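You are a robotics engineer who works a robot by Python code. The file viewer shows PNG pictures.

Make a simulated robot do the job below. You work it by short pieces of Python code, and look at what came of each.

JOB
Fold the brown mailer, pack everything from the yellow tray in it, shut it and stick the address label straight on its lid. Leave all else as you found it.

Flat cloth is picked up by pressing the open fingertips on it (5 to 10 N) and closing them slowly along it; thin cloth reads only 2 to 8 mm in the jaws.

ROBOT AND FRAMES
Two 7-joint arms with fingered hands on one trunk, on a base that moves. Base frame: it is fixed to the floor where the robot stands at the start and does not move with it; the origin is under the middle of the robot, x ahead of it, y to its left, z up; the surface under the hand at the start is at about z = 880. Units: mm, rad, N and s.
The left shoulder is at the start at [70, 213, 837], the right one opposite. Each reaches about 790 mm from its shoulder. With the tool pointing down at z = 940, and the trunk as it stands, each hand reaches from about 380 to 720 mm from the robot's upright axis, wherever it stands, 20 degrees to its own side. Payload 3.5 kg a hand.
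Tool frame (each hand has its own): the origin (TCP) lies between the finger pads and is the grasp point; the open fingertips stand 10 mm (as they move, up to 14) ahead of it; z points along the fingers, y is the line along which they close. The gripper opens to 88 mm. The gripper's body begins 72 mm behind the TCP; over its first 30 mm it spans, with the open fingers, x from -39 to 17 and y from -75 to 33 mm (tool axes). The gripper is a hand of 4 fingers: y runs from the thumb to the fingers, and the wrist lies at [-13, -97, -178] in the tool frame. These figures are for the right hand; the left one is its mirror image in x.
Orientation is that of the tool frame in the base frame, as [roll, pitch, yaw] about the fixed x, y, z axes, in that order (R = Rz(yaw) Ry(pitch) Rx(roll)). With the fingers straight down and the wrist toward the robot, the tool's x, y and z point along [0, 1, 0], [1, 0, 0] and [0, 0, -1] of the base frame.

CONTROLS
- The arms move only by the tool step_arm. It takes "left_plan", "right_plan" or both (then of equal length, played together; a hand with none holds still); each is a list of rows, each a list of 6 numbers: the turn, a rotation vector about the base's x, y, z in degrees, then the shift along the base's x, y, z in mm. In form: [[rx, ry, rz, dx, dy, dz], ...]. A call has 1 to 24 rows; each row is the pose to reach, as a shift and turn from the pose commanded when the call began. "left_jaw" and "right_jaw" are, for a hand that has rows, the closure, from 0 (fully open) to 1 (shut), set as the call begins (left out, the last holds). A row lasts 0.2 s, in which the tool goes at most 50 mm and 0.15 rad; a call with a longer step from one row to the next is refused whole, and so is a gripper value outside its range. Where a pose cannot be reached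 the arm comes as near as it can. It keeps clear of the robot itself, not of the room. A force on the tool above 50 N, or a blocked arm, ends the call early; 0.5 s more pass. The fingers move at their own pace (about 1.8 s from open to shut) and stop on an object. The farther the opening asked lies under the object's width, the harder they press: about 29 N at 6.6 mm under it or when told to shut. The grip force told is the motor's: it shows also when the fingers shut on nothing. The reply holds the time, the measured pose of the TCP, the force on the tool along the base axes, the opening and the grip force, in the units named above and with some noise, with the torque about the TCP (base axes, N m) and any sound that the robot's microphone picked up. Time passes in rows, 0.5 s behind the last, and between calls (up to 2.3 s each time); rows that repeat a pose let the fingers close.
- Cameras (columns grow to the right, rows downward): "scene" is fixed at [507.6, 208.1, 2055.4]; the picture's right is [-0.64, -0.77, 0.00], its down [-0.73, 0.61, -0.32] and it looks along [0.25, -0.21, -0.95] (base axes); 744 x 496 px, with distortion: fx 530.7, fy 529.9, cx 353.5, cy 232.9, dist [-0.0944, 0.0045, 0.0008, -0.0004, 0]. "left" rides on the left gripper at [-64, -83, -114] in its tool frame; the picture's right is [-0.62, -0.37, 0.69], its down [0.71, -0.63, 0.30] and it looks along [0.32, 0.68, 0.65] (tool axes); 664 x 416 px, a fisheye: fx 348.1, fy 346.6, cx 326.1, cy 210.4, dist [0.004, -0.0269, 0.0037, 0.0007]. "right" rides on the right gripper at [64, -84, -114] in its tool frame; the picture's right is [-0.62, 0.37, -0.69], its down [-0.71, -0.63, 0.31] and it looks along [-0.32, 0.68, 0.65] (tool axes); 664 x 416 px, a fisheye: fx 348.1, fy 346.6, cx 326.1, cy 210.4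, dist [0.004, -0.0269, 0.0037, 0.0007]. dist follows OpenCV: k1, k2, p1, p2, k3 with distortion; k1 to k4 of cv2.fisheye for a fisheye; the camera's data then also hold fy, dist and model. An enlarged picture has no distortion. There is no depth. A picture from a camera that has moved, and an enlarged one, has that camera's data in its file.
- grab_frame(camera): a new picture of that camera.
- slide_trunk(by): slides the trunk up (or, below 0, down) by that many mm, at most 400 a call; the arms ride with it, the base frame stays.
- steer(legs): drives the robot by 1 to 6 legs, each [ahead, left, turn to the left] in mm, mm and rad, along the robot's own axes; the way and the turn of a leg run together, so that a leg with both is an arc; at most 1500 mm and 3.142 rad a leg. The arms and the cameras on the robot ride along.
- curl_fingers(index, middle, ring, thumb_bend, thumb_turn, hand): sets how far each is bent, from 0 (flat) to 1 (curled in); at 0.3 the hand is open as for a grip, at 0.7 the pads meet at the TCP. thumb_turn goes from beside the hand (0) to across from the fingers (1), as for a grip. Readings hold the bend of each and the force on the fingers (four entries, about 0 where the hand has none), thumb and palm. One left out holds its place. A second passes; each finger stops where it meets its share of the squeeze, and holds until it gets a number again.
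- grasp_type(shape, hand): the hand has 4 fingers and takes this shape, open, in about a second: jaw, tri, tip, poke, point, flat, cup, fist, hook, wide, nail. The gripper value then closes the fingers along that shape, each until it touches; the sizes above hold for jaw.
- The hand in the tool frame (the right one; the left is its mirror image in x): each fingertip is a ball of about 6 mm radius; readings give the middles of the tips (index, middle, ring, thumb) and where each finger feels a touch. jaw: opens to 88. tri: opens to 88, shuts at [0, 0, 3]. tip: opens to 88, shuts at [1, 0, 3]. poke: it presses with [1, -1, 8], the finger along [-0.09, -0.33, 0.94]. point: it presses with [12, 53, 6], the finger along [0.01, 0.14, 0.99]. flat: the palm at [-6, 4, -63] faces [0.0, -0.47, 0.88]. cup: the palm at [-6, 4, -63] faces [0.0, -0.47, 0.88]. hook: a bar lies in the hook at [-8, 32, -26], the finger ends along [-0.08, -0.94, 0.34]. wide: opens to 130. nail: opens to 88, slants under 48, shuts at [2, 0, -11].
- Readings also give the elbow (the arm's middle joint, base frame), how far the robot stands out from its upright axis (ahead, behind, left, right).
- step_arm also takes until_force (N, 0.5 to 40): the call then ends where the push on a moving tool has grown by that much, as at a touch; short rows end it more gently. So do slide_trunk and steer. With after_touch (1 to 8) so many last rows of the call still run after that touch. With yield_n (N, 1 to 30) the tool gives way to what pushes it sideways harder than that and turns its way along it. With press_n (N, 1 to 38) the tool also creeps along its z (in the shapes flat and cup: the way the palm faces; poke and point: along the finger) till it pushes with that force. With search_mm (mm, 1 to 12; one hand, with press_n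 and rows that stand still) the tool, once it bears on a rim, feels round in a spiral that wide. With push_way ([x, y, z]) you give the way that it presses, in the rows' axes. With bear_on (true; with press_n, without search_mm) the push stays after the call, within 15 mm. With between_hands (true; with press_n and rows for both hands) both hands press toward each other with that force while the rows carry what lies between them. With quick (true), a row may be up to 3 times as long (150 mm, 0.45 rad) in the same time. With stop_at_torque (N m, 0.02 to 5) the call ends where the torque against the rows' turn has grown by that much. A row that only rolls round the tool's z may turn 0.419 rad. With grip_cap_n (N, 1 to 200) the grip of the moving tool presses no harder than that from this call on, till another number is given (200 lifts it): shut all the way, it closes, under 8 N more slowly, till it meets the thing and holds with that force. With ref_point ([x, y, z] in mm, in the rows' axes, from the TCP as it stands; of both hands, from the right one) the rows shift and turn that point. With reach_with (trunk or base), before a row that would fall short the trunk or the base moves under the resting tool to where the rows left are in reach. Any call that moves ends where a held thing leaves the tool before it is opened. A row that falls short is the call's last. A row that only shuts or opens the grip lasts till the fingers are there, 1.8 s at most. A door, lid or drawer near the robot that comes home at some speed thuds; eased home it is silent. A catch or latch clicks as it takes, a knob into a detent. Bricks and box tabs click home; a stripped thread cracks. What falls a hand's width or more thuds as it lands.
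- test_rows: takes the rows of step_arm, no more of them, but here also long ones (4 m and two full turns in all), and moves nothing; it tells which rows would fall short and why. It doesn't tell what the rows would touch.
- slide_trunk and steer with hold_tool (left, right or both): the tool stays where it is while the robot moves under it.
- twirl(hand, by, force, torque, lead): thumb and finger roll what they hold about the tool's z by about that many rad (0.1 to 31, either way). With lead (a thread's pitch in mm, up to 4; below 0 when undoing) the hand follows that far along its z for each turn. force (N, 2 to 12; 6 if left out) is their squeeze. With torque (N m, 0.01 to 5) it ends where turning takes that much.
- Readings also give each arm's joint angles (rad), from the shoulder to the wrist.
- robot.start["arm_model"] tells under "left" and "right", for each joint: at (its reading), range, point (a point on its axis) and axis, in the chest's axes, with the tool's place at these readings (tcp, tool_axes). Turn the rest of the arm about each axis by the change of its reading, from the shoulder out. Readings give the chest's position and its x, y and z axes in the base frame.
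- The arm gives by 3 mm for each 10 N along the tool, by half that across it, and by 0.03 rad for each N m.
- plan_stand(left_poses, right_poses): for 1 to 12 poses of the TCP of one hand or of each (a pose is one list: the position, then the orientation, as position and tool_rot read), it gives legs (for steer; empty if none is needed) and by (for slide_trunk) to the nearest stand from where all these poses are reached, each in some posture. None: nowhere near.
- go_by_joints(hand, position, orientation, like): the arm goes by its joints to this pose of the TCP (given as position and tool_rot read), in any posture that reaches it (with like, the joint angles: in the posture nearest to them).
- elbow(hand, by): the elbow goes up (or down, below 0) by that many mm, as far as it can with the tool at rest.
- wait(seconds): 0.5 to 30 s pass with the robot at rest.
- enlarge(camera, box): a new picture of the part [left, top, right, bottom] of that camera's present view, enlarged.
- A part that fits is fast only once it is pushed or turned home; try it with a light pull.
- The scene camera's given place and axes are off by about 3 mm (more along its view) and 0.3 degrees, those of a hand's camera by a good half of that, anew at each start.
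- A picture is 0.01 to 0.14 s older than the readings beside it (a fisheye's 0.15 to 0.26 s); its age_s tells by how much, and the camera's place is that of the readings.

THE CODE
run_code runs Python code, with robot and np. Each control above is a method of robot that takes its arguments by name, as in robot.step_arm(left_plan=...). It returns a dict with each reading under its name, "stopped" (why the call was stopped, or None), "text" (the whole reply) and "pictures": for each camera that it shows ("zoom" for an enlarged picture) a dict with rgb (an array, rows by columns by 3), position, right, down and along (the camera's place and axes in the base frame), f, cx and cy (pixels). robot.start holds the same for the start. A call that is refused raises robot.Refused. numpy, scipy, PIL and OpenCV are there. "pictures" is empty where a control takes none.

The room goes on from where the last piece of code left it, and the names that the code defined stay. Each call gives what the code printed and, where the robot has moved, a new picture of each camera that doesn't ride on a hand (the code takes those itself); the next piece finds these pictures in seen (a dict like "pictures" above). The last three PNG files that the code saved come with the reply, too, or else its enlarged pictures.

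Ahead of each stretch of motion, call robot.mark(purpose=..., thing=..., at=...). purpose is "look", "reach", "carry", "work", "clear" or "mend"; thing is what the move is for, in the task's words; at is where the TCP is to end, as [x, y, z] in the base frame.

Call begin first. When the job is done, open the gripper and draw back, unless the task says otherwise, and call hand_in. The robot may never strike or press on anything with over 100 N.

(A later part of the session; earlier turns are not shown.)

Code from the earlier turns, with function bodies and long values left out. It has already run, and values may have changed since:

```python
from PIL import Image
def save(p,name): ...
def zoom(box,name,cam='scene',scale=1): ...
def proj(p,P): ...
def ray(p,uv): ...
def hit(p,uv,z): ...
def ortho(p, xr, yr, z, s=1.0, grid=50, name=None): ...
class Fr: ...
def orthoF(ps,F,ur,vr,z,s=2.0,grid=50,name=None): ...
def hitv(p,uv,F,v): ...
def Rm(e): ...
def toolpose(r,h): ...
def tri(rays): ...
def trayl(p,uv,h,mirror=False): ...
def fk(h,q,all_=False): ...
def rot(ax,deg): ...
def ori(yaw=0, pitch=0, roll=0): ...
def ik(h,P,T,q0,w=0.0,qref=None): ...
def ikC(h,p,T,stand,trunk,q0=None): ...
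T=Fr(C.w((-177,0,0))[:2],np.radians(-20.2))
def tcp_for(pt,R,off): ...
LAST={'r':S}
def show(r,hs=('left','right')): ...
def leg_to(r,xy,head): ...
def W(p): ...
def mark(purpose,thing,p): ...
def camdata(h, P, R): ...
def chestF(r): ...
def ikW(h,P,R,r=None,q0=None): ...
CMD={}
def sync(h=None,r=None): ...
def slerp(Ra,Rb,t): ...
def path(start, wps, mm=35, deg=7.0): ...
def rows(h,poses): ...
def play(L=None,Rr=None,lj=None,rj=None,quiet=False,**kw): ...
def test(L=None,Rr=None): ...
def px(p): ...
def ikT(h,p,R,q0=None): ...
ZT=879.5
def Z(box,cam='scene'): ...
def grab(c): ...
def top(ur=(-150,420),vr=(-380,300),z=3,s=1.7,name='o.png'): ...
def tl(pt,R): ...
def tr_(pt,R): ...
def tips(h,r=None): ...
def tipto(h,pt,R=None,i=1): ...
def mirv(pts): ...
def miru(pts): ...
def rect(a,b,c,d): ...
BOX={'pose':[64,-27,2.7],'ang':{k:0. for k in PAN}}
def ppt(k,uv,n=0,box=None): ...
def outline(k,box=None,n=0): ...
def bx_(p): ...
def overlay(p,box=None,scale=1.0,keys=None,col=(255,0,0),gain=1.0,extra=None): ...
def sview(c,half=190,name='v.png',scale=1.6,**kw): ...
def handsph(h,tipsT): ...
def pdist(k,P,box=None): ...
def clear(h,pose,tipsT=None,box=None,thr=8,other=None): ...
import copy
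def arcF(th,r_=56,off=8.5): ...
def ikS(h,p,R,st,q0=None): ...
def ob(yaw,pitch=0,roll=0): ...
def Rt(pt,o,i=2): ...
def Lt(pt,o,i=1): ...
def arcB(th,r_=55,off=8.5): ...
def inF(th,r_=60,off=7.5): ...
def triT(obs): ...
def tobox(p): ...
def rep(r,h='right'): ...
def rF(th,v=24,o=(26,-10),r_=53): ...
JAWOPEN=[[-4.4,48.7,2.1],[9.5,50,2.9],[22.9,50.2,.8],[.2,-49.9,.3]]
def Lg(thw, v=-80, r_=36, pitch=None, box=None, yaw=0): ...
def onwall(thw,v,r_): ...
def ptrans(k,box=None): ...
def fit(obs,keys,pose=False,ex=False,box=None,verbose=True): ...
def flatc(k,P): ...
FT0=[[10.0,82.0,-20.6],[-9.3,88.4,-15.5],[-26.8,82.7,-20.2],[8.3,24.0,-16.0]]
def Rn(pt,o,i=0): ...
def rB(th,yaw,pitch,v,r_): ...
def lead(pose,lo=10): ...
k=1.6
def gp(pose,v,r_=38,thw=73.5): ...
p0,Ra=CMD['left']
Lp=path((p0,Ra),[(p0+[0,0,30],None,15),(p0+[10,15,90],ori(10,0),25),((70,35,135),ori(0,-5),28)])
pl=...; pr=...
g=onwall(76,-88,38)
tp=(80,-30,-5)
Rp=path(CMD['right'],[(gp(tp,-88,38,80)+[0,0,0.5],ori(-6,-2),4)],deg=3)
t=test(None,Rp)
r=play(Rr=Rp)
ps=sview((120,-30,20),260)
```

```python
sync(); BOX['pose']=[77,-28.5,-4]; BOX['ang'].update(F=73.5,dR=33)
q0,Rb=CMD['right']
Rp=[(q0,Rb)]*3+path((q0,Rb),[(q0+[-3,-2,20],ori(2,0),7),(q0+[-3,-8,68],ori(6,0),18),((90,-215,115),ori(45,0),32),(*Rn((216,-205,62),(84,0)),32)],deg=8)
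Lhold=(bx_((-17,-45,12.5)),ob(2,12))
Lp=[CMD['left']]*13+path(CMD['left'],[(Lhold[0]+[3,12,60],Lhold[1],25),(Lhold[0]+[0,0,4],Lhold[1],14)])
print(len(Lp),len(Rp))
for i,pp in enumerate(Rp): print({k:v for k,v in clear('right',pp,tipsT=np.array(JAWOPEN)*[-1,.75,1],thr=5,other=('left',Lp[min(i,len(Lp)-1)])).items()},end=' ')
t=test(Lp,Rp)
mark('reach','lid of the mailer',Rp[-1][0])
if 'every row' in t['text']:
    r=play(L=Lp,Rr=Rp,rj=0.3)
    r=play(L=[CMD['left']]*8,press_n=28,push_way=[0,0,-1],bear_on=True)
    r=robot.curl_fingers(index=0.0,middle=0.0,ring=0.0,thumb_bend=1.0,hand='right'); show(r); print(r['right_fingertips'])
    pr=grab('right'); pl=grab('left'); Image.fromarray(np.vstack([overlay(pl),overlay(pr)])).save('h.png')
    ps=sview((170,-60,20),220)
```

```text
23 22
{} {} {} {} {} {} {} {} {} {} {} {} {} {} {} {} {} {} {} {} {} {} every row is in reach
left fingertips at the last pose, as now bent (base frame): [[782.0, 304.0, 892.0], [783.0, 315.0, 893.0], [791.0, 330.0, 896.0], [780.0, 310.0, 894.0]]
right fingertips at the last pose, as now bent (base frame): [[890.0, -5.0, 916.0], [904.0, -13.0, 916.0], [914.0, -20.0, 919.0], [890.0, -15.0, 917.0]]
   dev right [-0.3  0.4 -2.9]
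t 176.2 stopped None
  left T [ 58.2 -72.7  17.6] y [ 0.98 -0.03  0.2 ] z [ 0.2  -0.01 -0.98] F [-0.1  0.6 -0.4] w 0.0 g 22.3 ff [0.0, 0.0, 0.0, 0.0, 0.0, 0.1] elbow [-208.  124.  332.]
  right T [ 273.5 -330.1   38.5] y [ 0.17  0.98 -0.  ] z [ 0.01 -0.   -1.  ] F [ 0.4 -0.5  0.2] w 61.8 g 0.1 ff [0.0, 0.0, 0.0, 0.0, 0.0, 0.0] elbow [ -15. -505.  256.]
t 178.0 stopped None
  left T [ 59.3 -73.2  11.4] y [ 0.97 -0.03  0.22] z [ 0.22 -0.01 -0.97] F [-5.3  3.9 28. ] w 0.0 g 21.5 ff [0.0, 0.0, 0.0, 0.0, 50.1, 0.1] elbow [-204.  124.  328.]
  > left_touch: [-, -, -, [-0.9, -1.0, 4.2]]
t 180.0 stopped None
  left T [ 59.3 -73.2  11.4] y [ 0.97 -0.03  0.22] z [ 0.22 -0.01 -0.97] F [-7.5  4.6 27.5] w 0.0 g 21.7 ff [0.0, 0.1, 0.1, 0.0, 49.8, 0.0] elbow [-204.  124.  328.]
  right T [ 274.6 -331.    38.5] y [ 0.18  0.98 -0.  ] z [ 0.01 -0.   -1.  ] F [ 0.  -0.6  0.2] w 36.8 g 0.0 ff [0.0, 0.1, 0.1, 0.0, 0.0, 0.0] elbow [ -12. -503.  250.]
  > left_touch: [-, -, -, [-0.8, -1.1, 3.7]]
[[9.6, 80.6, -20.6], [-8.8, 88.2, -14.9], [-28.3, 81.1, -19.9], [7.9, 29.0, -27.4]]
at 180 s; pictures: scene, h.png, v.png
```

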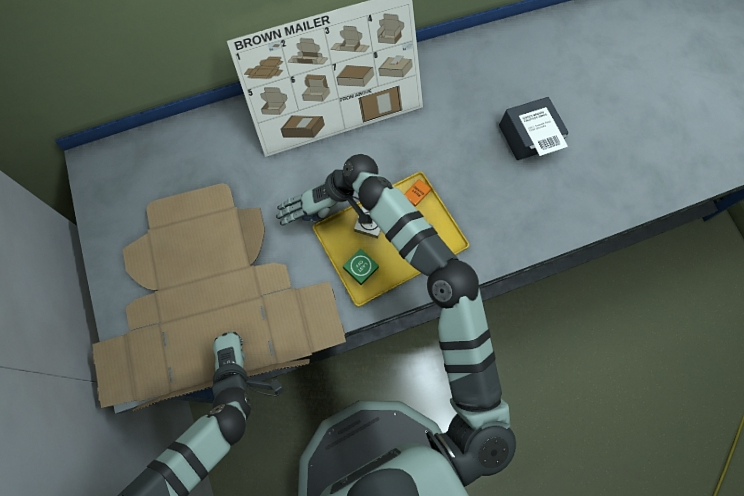

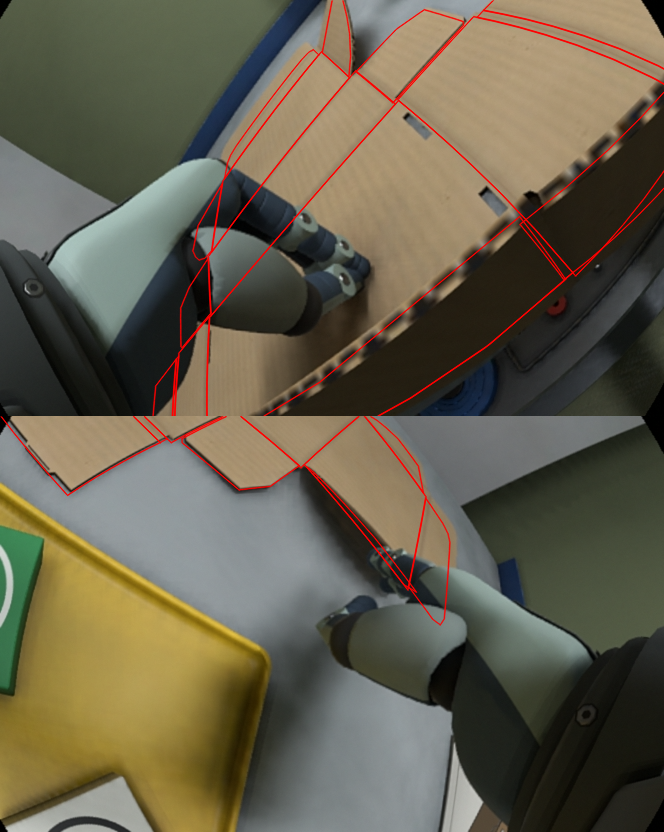

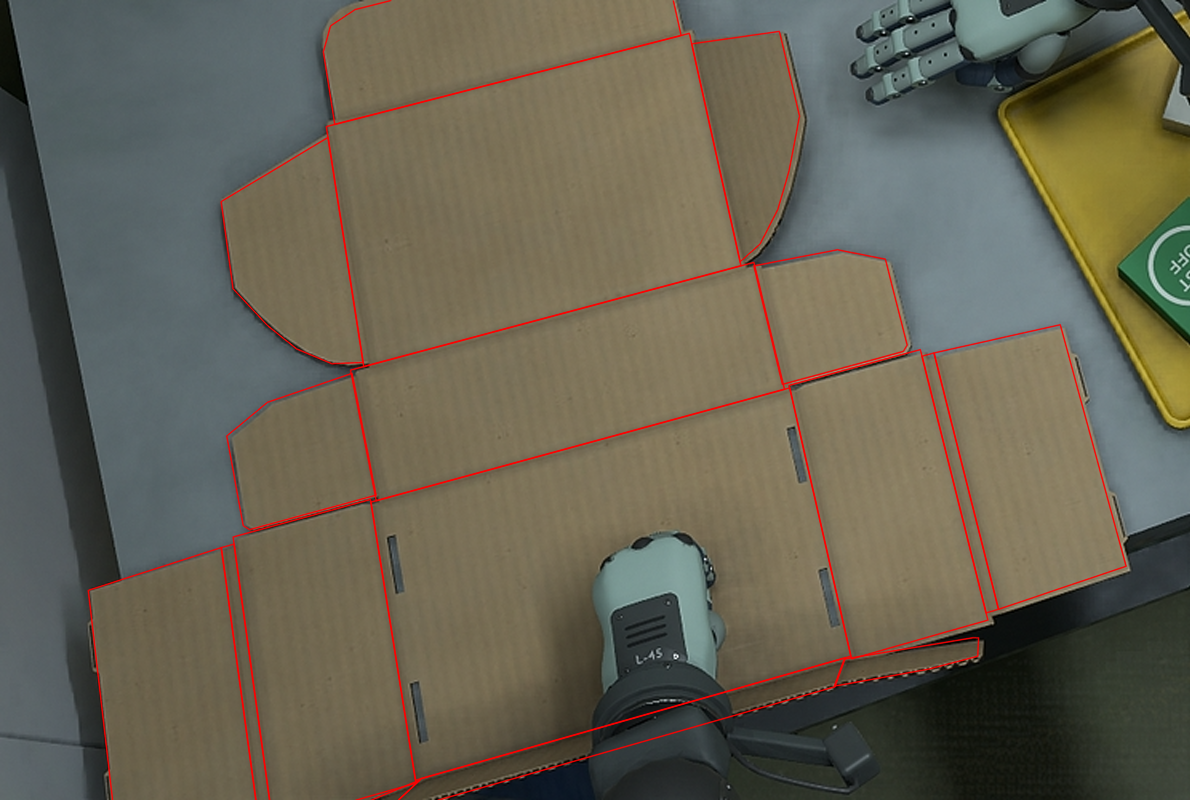

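```python
print(FT0)
p=sview((150,-120,0),half=300)
```

```text
[[10.0, 82.0, -20.6], [-9.3, 88.4, -15.5], [-26.8, 82.7, -20.2], [8.3, 24.0, -16.0]]
at 180 s; pictures: v.png
```

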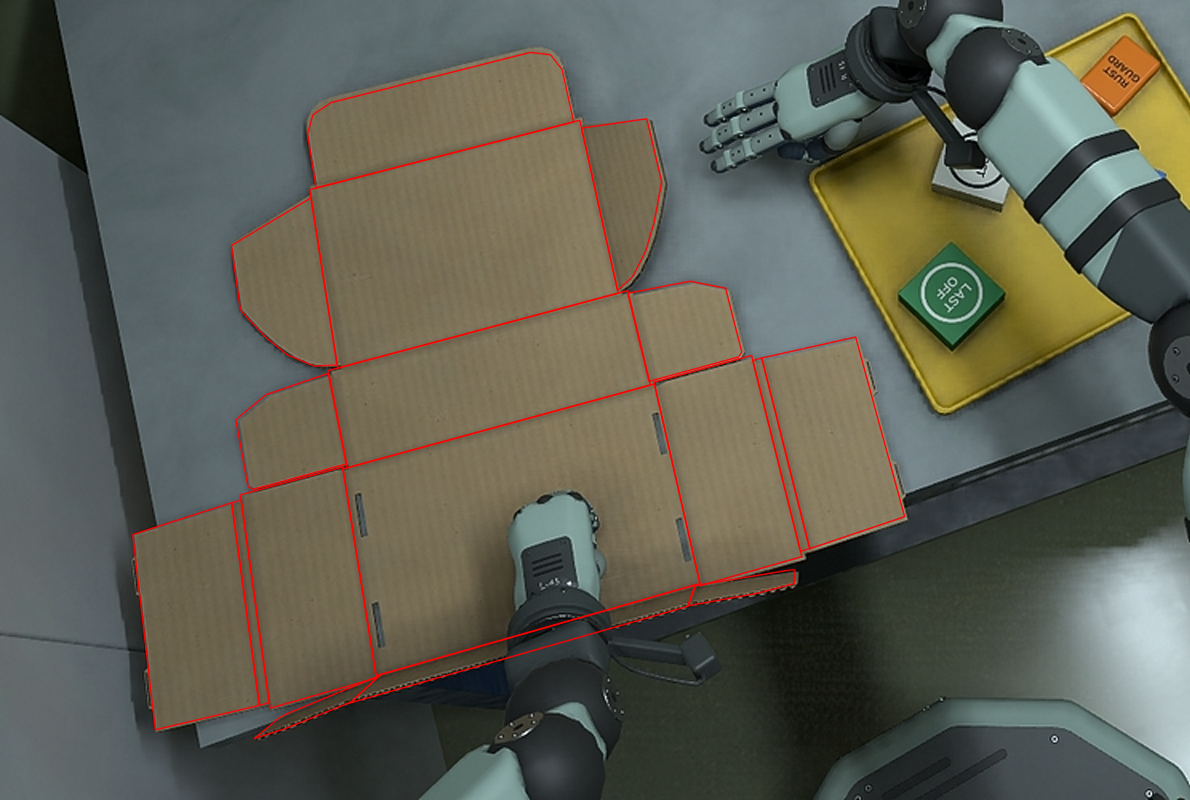

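```python
sync('right')
wps=[Rn((217,-178,31),(86,0)),Rn((217,-152,18),(88,0))+(14,),Rn((217,-130,13.5),(88,1))+(11,),Rn((217,-99,13.5),(88,1))+(8,)]
P=path(CMD['right'],wps,mm=22)
for w in wps: print(w[0].round(0),clear('right',w[:2],thr=6))
test(Rr=P)
mark('reach','lid of the mailer (fingers under it)',P[-1][0])
r=play(Rr=P,until_force=7); rep(r)
p=sview((150,-120,0),half=300)
```

```text
[ 280. -304.   10.] {}
[ 284. -278.   -3.] {'dR:idx': 4, 'dR:ring': 6}
[ 286. -256.   -9.] {'dR:idx': -5, 'dR:mid': 2, 'dR:ring': -3, 'table:mid': 2}
[ 288. -225.   -9.] {'lid:idx': -2, 'lid:mid': -7, 'lid:ring': -2, 'dR:idx': -6, 'dR:palm': -3, 'dR:mid': -7, 'dR:ring': -6, 'table:mid': 2}
every row is in reach
right fingertips at the last pose, as now bent (base frame): [[970.0, 164.0, 894.0], [990.0, 162.0, 889.0], [1004.0, 148.0, 894.0], [948.0, 116.0, 900.0]]
t 184.9 stopped stopped in row 10 (right hand): the force on the tool changed by as much as was asked; the commanded pose now lies on the row's line, as far along as the tool got
  right T [ 286.1 -248.5   -2.5] y [0.11 0.99 0.03] z [ 0.    0.03 -1.  ] F [0.1 2.6 6.5] w 50.5 g 3.7 ff [0.0, 0.2, 0.0, 0.1, 6.8, 0.1] elbow [   7. -428.  184.]
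  > left_touch: [-, [5.6, -0.9, 5.0], -, -]
  > right_touch: [-, -, -, [4.9, 19.9, -2.2]]
   F box [-0.1  2.6  6.5] [0.0, 0.2, 0.0, 0.1, 6.8, 0.1] [array([ 217., -125.,   21.]), array([ 236., -118.,   15.]), array([ 255., -126.,   20.])]
at 185 s; pictures: scene, v.png
```

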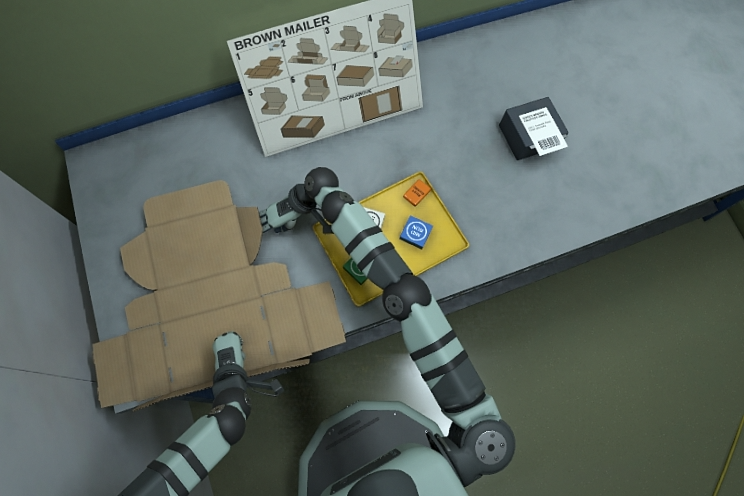

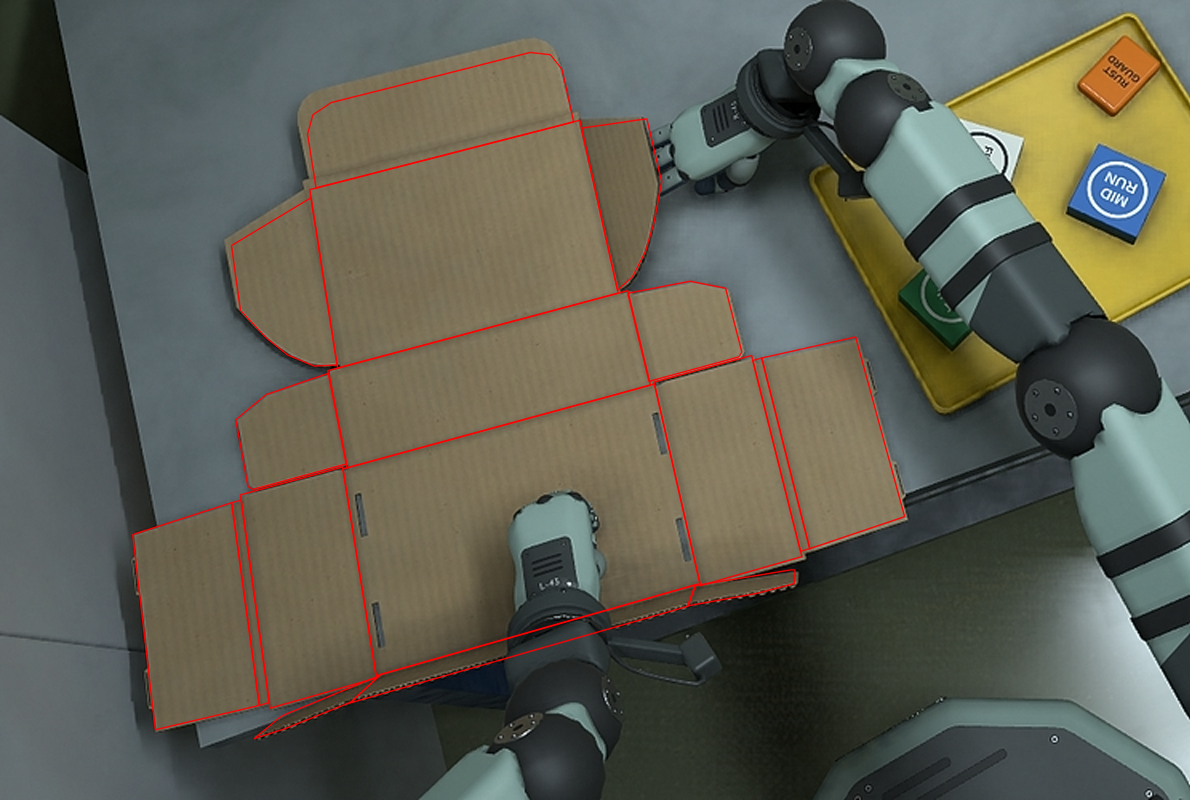

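```python
r=LAST['r']; print(r['right_fingertips'],tips('right'),r['left_ft_force'])
pl=grab('left'); pr=grab('right')
Image.fromarray(overlay(pl,scale=1.8,extra=list(tips('right')))).save('l.png')
Image.fromarray(overlay(pr,scale=1.8,extra=list(tips('right')))).save('r.png')
print(T.l(p['position'])-[0,0,ZT])
```

```text
[[10.3, 80.5, -21.2], [-8.8, 88.2, -14.9], [-28.3, 81.1, -19.9], [3.2, 16.6, -9.7]] [[ 284.3 -168.    21.1]
 [ 304.1 -162.2   15. ]
 [ 322.7 -171.5   19.8]
 [ 284.6 -231.9    7.7]] [-4.9, 4.0, 26.8]
[-160.73 -264.59 1175.9 ]
at 185 s; pictures: l.png, r.png
```

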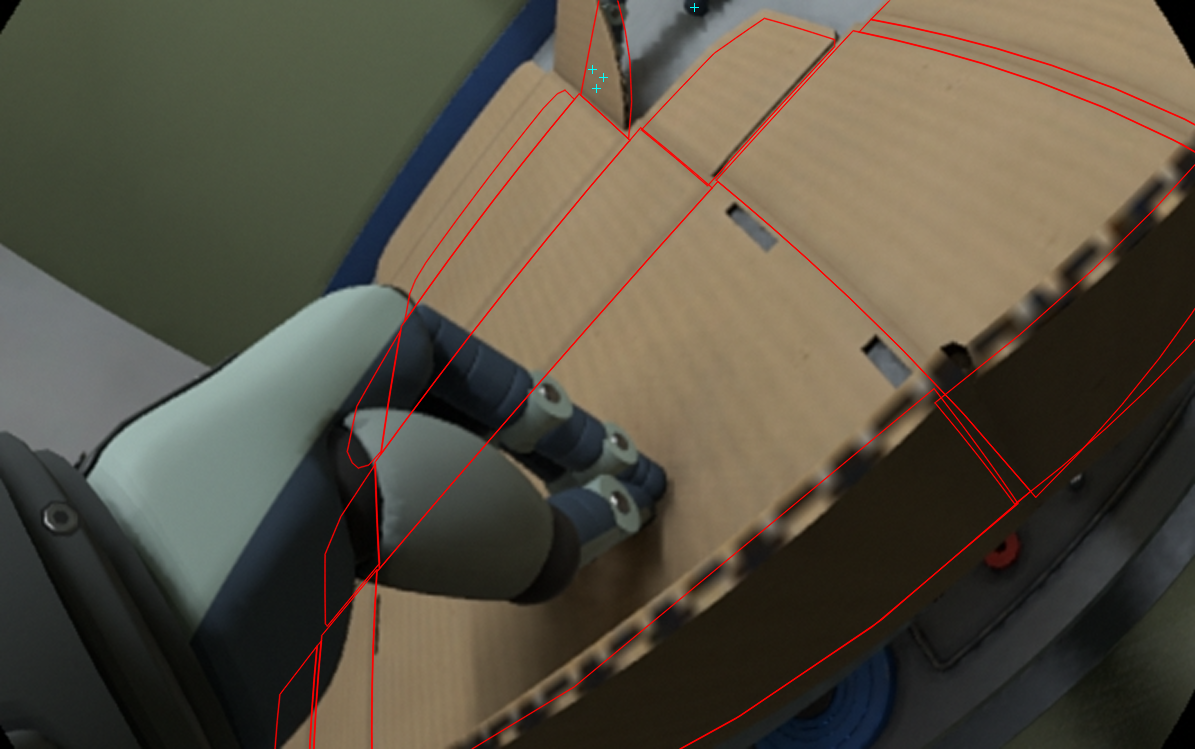

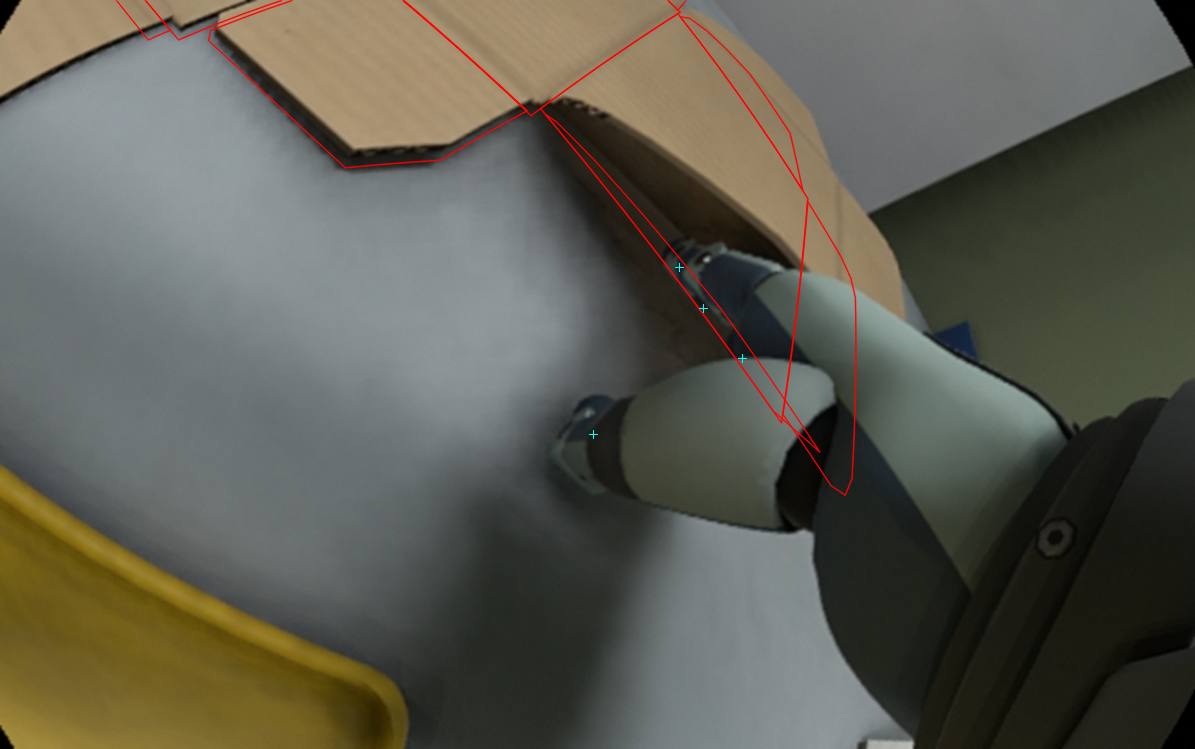

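```python
zl=Z([270,0,430,100],'left'); zr=Z([270,0,520,210],'right')
Image.fromarray(overlay(zl,scale=1.5,extra=list(tips('right')),keys=['lid','dR','B','eBR'])).save('l.png')
Image.fromarray(overlay(zr,scale=1.5,extra=list(tips('right')),keys=['lid','dR','B','eBR'],gain=1.8)).save('r.png')
print(zl['rgb'].shape,zr['rgb'].shape)
```

```text
(664, 664, 3) (664, 664, 3)
at 185 s; pictures: l.png, r.png
```

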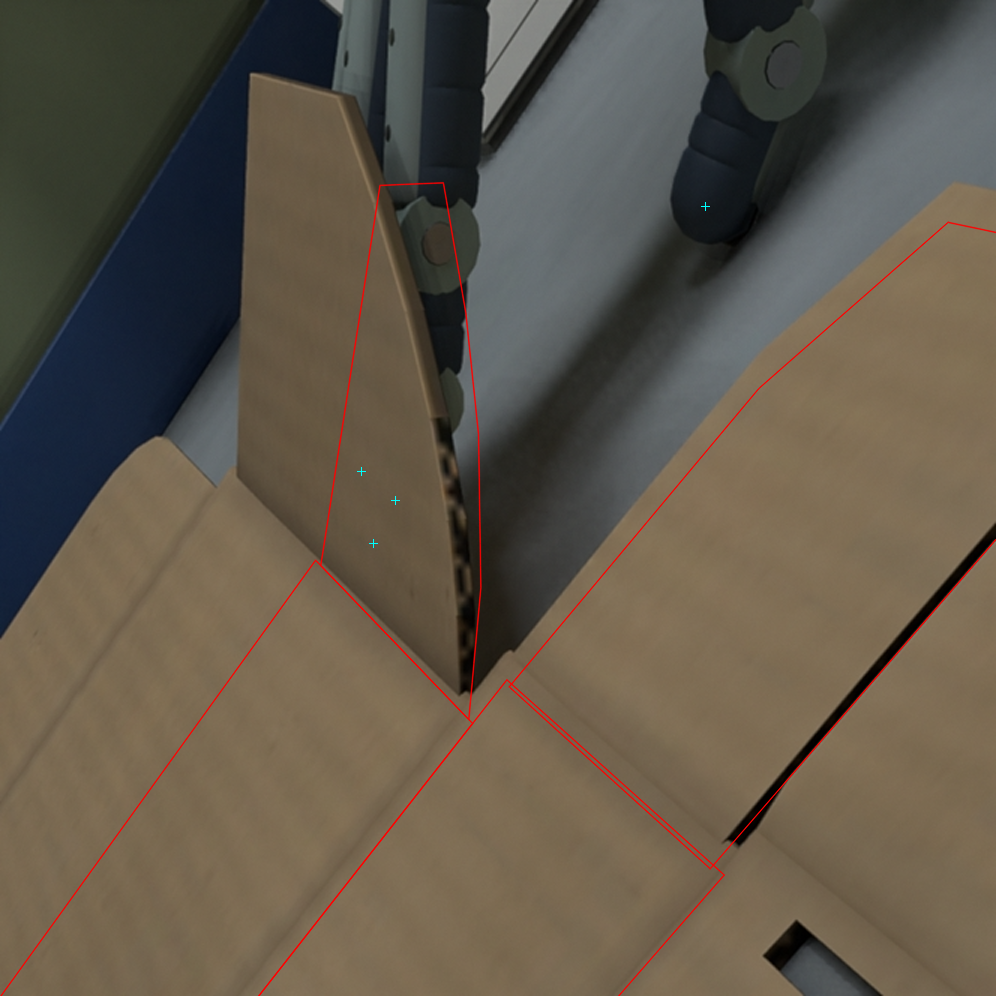

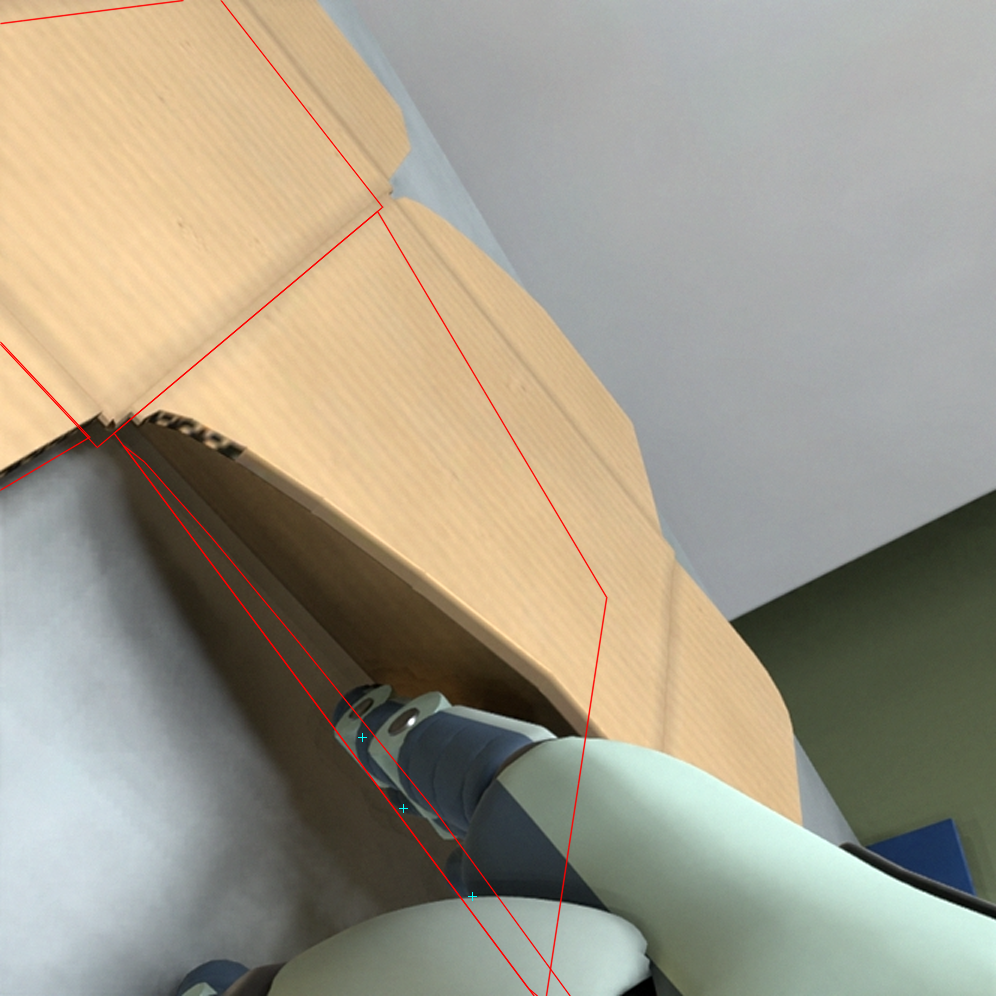

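```python
s=1.5
obs=[(zl,'dR',(271,-173),np.array((250,73))/s,1.5),(zl,'dR',(217,-173),np.array((340,97))/s,1.5),(zl,'lid',(293.5,-108),np.array((236,473))/s,1.5),(zl,'lid',(154,-108),np.array((462,694))/s,1.5),(zl,'B',(151.5,-115.5),np.array((512,651))/s,1.5),(zl,'eBR',(133.5,-188),np.array((955,182))/s,1.5)]
b=copy.deepcopy(BOX); fit(obs,['B','lid','dR'],box=b)
for u in (217,236,254): print(u,tobox(ppt('lid',(u,-108),-1.5,b)).round(1),tobox(ppt('dR',(u,-173),-1.5,b)).round(1))
print(clear('right',CMD['right'],box=b))
print(CMD['right'])
```

```text
{'B': 8.5, 'lid': -0.3, 'dR': 38.1} [ 77.  -28.5  -4. ] dz,pitch,roll(right up) [0 0 0] res mm [-0.1  1.5  0.1  2.1 -4.3  0.  -2.7  0.7 -4.2  1.3 -3.7  2.4]
217 [ 215.7 -108.    20.5] [ 209.9 -160.1   60.5]
236 [ 234.5 -108.    23.2] [ 228.8 -160.1   63.2]
254 [ 252.3 -108.    25.8] [ 246.6 -160.1   65.8]
{'lid:mid': 6, 'dR:idx': 0, 'dR:mid': 6, 'dR:ring': 8, 'table:thumb': 2}
(array([ 286.08, -248.48,   -2.5 ]), array([[-0.99,  0.11,  0.  ],
       [ 0.11,  0.99,  0.03],
       [ 0.  ,  0.03, -1.  ]]))
at 185 s; pictures: none, as the robot has not moved
```

```python
BOX['ang'].update(b['ang'])
wps=[Rn((217,-97,24),(88,2))+(10,),Rn((215,-88,36),(88,9))+(12,),rB(24,88,16,-84,135)+(14,),rB(34,88,16,-80,122)+(14,),rB(46,88,13,-78,110)+(14,)]
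P=path(CMD['right'],wps,mm=14,deg=5)
for w in wps: print(w[0].round(0),lead(w[:2],5))
test(Rr=P)
mark('work','back wall of the mailer (fold up)',P[-1][0])
r=play(Rr=P,until_force=9); rep(r); print(r['left_ft_force'],r['left_ft_torque'] if 'left_ft_torque' in r else '')
BOX['ang']['B']=46
p=sview((150,-120,0),half=300)
```

```text
[ 288. -222.    1.] None
[ 287. -210.    3.] None
[ 276. -200.    6.] None
[ 256. -195.   20.] None
[ 232. -193.   36.] None
every row is in reach
right fingertips at the last pose, as now bent (base frame): [[925.0, 207.0, 949.0], [946.0, 206.0, 944.0], [960.0, 191.0, 948.0], [905.0, 150.0, 924.0]]
   dev right [ 1.5 -1.3 -5.6]
t 189.7 stopped None
  right T [ 233.8 -194.6   30.6] y [0.11 0.97 0.22] z [ 0.02  0.22 -0.98] F [ 2.8 -1.3  0.4] w 59.2 g 2.0 ff [3.1, 0.0, 0.0, 0.1, 0.1, 0.0] elbow [ -11. -484.  248.]
  > left_touch: [-, [5.2, -1.1, 6.2], -, -]
  > right_touch: [[14.4, 57.9, -50.0], -, -, -]
   F box [ 2.9 -1.1  0.4] [3.1, 0.0, 0.0, 0.1, 0.1, 0.0] [array([163., -75.,  77.]), array([180., -72.,  66.]), array([199., -81.,  68.])]
[-3.8, 4.7, 29.1]
at 190 s; pictures: scene, v.png
```

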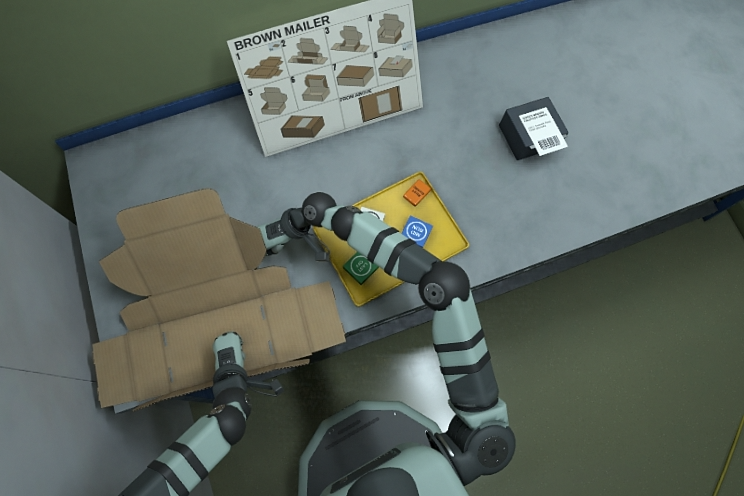

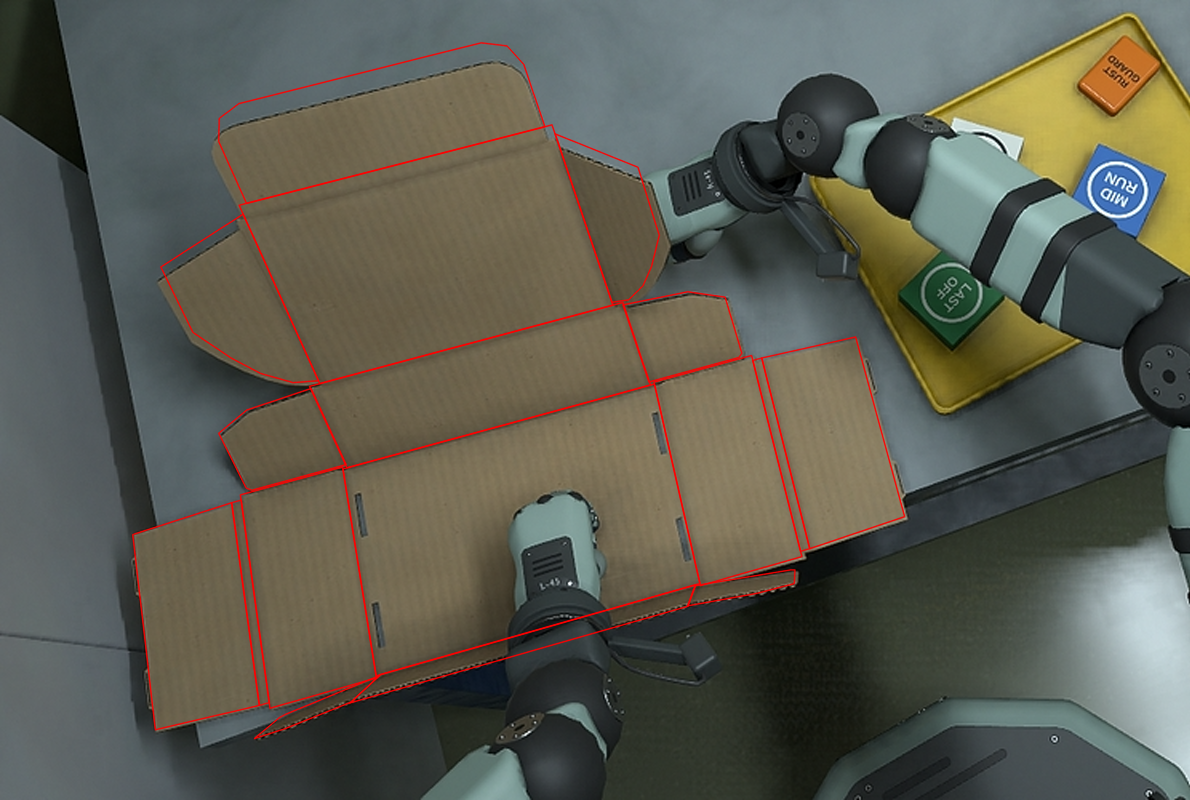

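```python
sync('right'); BF=copy.deepcopy(BOX); BF['ang']['lid']=0; BF['ang']['dR']=30
FT0=np.array(FT0); FT0[3]=LAST['r']['right_fingertips'][3]; print(LAST['r']['right_fingertips'])
arc=[(60,88,7,-78,103),(75,88,-2,-78,100),(95,88,-10,-76,100),(110,88,-10,-74,100),(122,88,-10,-72,100),(131,88,-10,-72,100)]
for a in arc:
    w=rB(*a); bb=copy.deepcopy(BF); bb['ang']['B']=a[0]
    print(a[0],w[0].round(0),lead(w),clear('right',w,FT0,bb,thr=6,other=('left',CMD['left'])),clear('left',CMD['left'],box=bb,thr=12))
P=path(CMD['right'],[rB(*a) for a in arc],mm=14,deg=5); test(Rr=P); print(len(P))
```

```text
[[8.0, 87.4, -28.4], [-9.2, 88.9, -16.8], [-28.3, 81.1, -19.9], [2.6, 16.1, -8.9]]
60 [ 208. -195.   56.] (64, 'idx', 1, array([ 193., -109.,   -8.])) {'lid:idx': -9, 'dR:idx': -9, 'dR:palm': 0} {'base:idx': -1, 'base:thumb': 2, 'base:mid': 1, 'base:ring': 2, 'F:ring_': 11, 'table:idx': 2, 'table:thumb': 5, 'table:mid': 4, 'table:ring': 5}
75 [ 183. -197.   78.] (78, 'idx', 1, array([ 201., -112.,   -8.])) {'lid:idx': -7, 'dR:idx': -6, 'dR:palm': 2} {'base:idx': -1, 'base:thumb': 2, 'base:mid': 1, 'base:ring': 2, 'F:ring_': 11, 'table:idx': 2, 'table:thumb': 5, 'table:mid': 4, 'table:ring': 5}
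95 [ 149. -195.   96.] (94, 'idx', 0, array([ 207., -107.,   -8.])) {'lid:idx': 1, 'dR:idx': 1} {'base:idx': -1, 'base:thumb': 2, 'base:mid': 1, 'base:ring': 2, 'F:ring_': 11, 'table:idx': 2, 'table:thumb': 5, 'table:mid': 4, 'table:ring': 5}
110 [ 123. -191.   92.] (109, 'idx', 0, array([177., -74.,  -7.])) {'lid:idx': 1} {'base:idx': -1, 'base:thumb': 2, 'base:mid': 1, 'base:ring': 2, 'F:ring_': 11, 'table:idx': 2, 'table:thumb': 5, 'table:mid': 4, 'table:ring': 5}
122 [ 104. -187.   85.] (121, 'idx', 0, array([177., -72.,  -7.])) {'lid:idx': 1} {'base:idx': -1, 'base:thumb': 2, 'base:mid': 1, 'base:ring': 2, 'F:ring_': 11, 'table:idx': 2, 'table:thumb': 5, 'table:mid': 4, 'table:ring': 5}
131 [  90. -186.   76.] (130, 'idx', 0, array([177., -72.,  -7.])) {'lid:idx': 1, 'other:idx': 6} {'base:idx': -1, 'base:thumb': 2, 'base:mid': 1, 'base:ring': 2, 'F:ring_': 11, 'lid:idx': 8, 'lid:palm': 6, 'lid:mid': 8, 'lid:ring': 8, 'table:idx': 2, 'table:thumb': 5, 'table:mid': 4, 'table:ring': 5}
every row is in reach
right fingertips at the last pose, as now bent (base frame): [[805.0, 267.0, 962.0], [818.0, 270.0, 958.0], [832.0, 256.0, 962.0], [774.0, 209.0, 963.0]]
15
at 191 s; pictures: scene
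```

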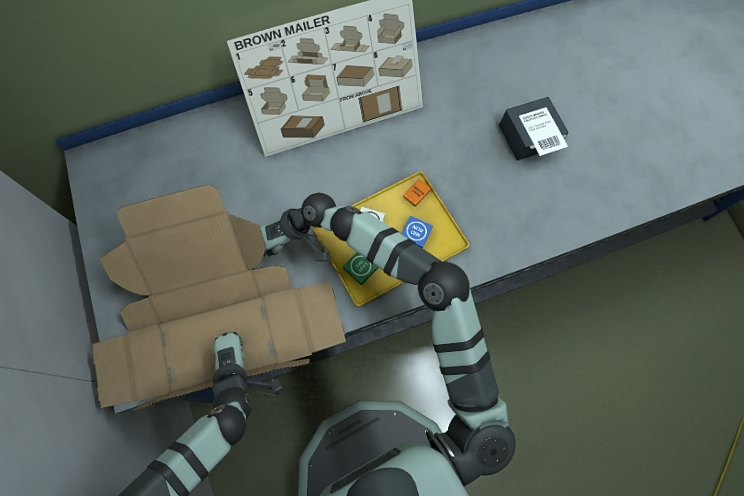

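```python
pl=grab('left'); pr=grab('right')
Image.fromarray(overlay(pl,scale=1.8,extra=list(tips('right')))).save('l.png')
Image.fromarray(overlay(pr,scale=1.8,extra=list(tips('right')),gain=1.4)).save('r.png')
p=sview((150,-120,0),half=300)
```

```text
at 191 s; pictures: l.png, r.png, v.png
```

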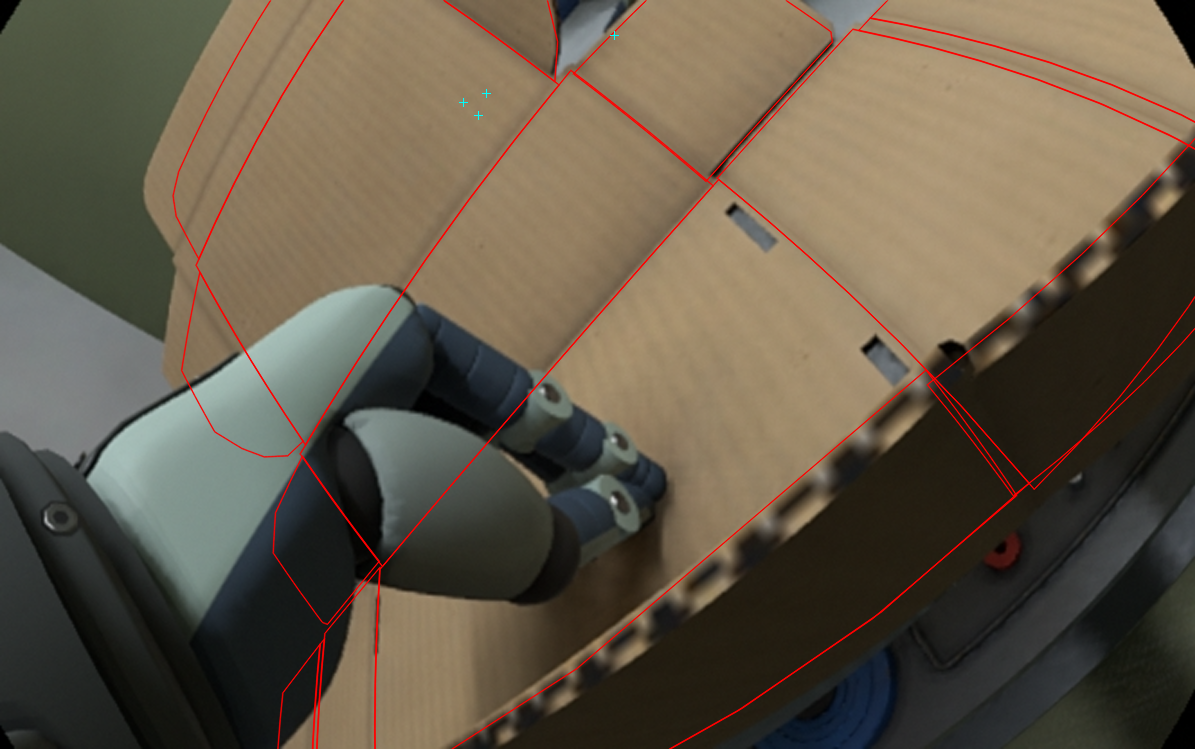

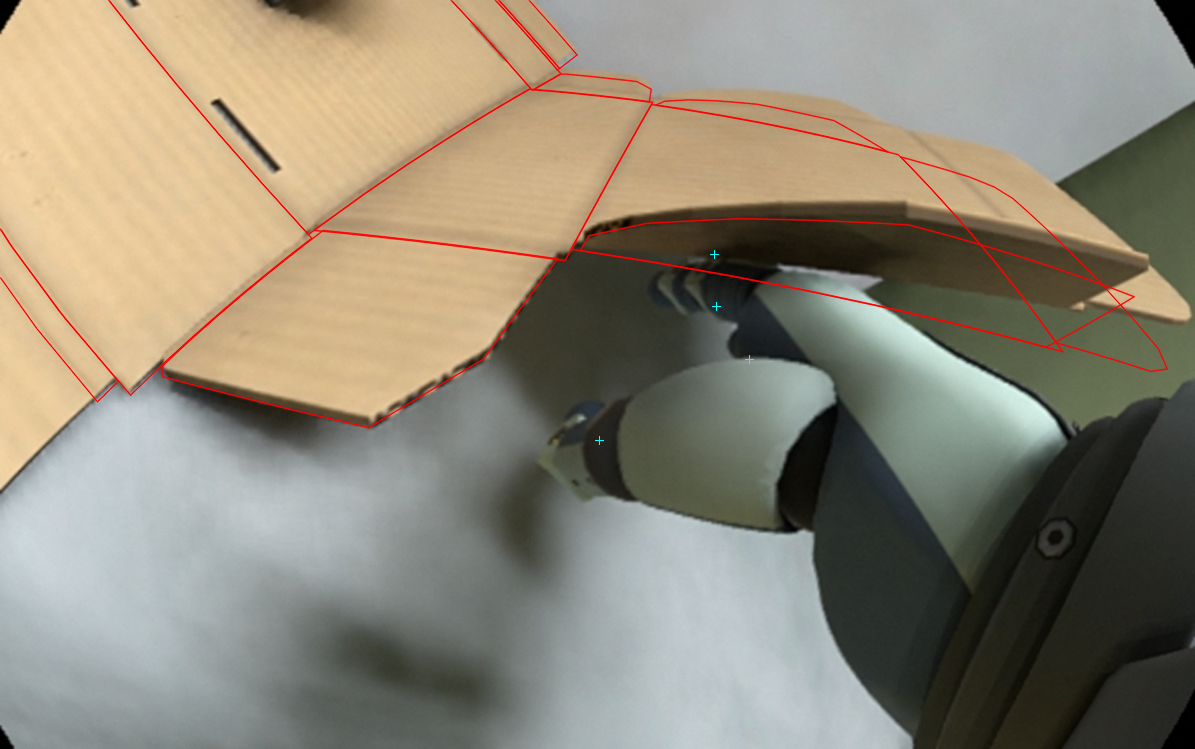

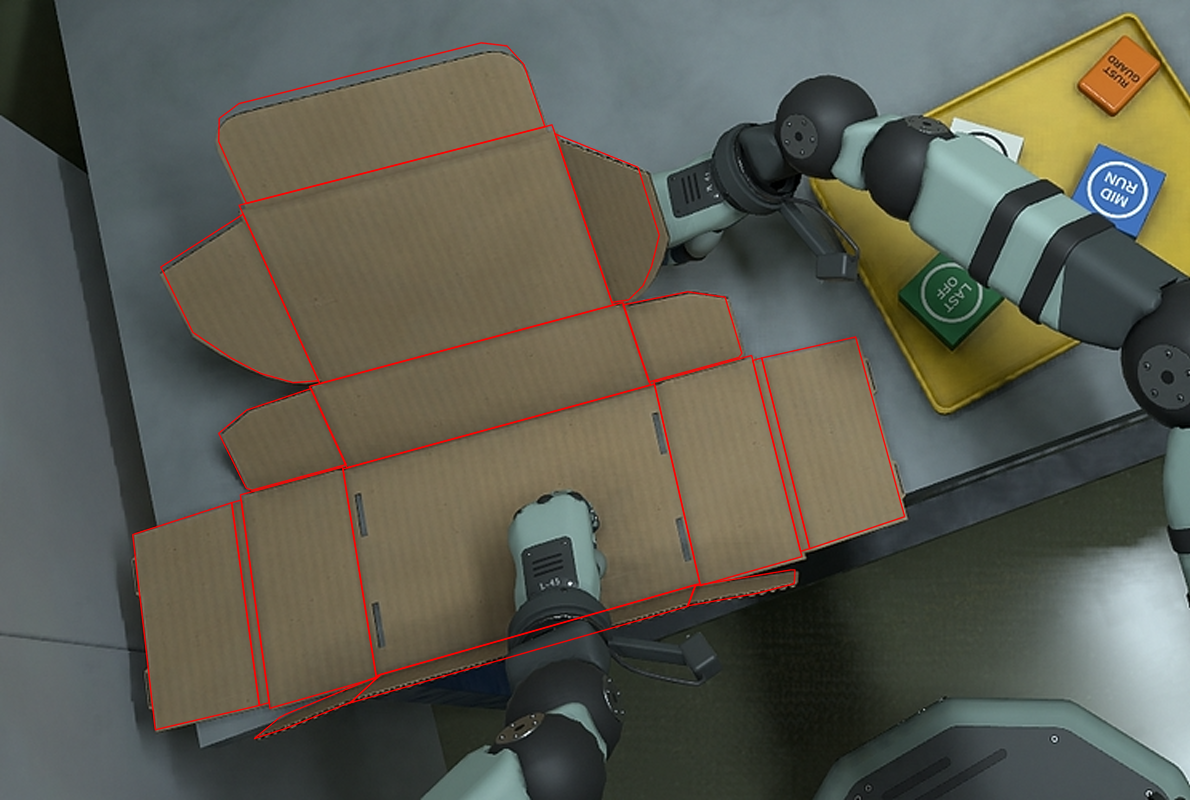

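```python
P1=path(CMD['right'],[rB(*a) for a in arc[:3]],mm=13,deg=5)
mark('work','back wall of the mailer (fold up)',rB(*arc[-1])[0])
r=play(Rr=P1,until_force=9); rep(r); print(r['left_ft_force'])
BOX['ang']['B']=95; BOX['ang']['lid']=3
p=sview((120,-100,50),half=300)
pl=grab('left'); Image.fromarray(overlay(pl,scale=1.8,extra=list(tips('right')))).save('l.png')
```

```text
dev right [-1.4  2.2 -1.2]
t 195.6 stopped None
  right T [ 147.5 -192.4   94.6] y [ 0.1   0.98 -0.18] z [-0.02 -0.18 -0.98] F [ 1.4 -0.7  0.9] w 56.9 g 1.1 ff [1.4, 0.0, 0.0, 0.0, 0.0, 0.0] elbow [ -69. -439.  341.]
  > left_touch: [-, [6.6, -1.1, 4.7], -, -]
  > right_touch: [[10.3, 44.7, -52.0], -, -, -]
   F box [ 1.5 -0.6  0.9] [1.4, 0.0, 0.0, 0.0, 0.0, 0.0] [array([ 83., -70., 105.]), array([ 95., -69.,  94.]), array([113., -76.,  99.])]
[-3.7, 4.3, 28.8]
at 196 s; pictures: scene, v.png, l.png
```

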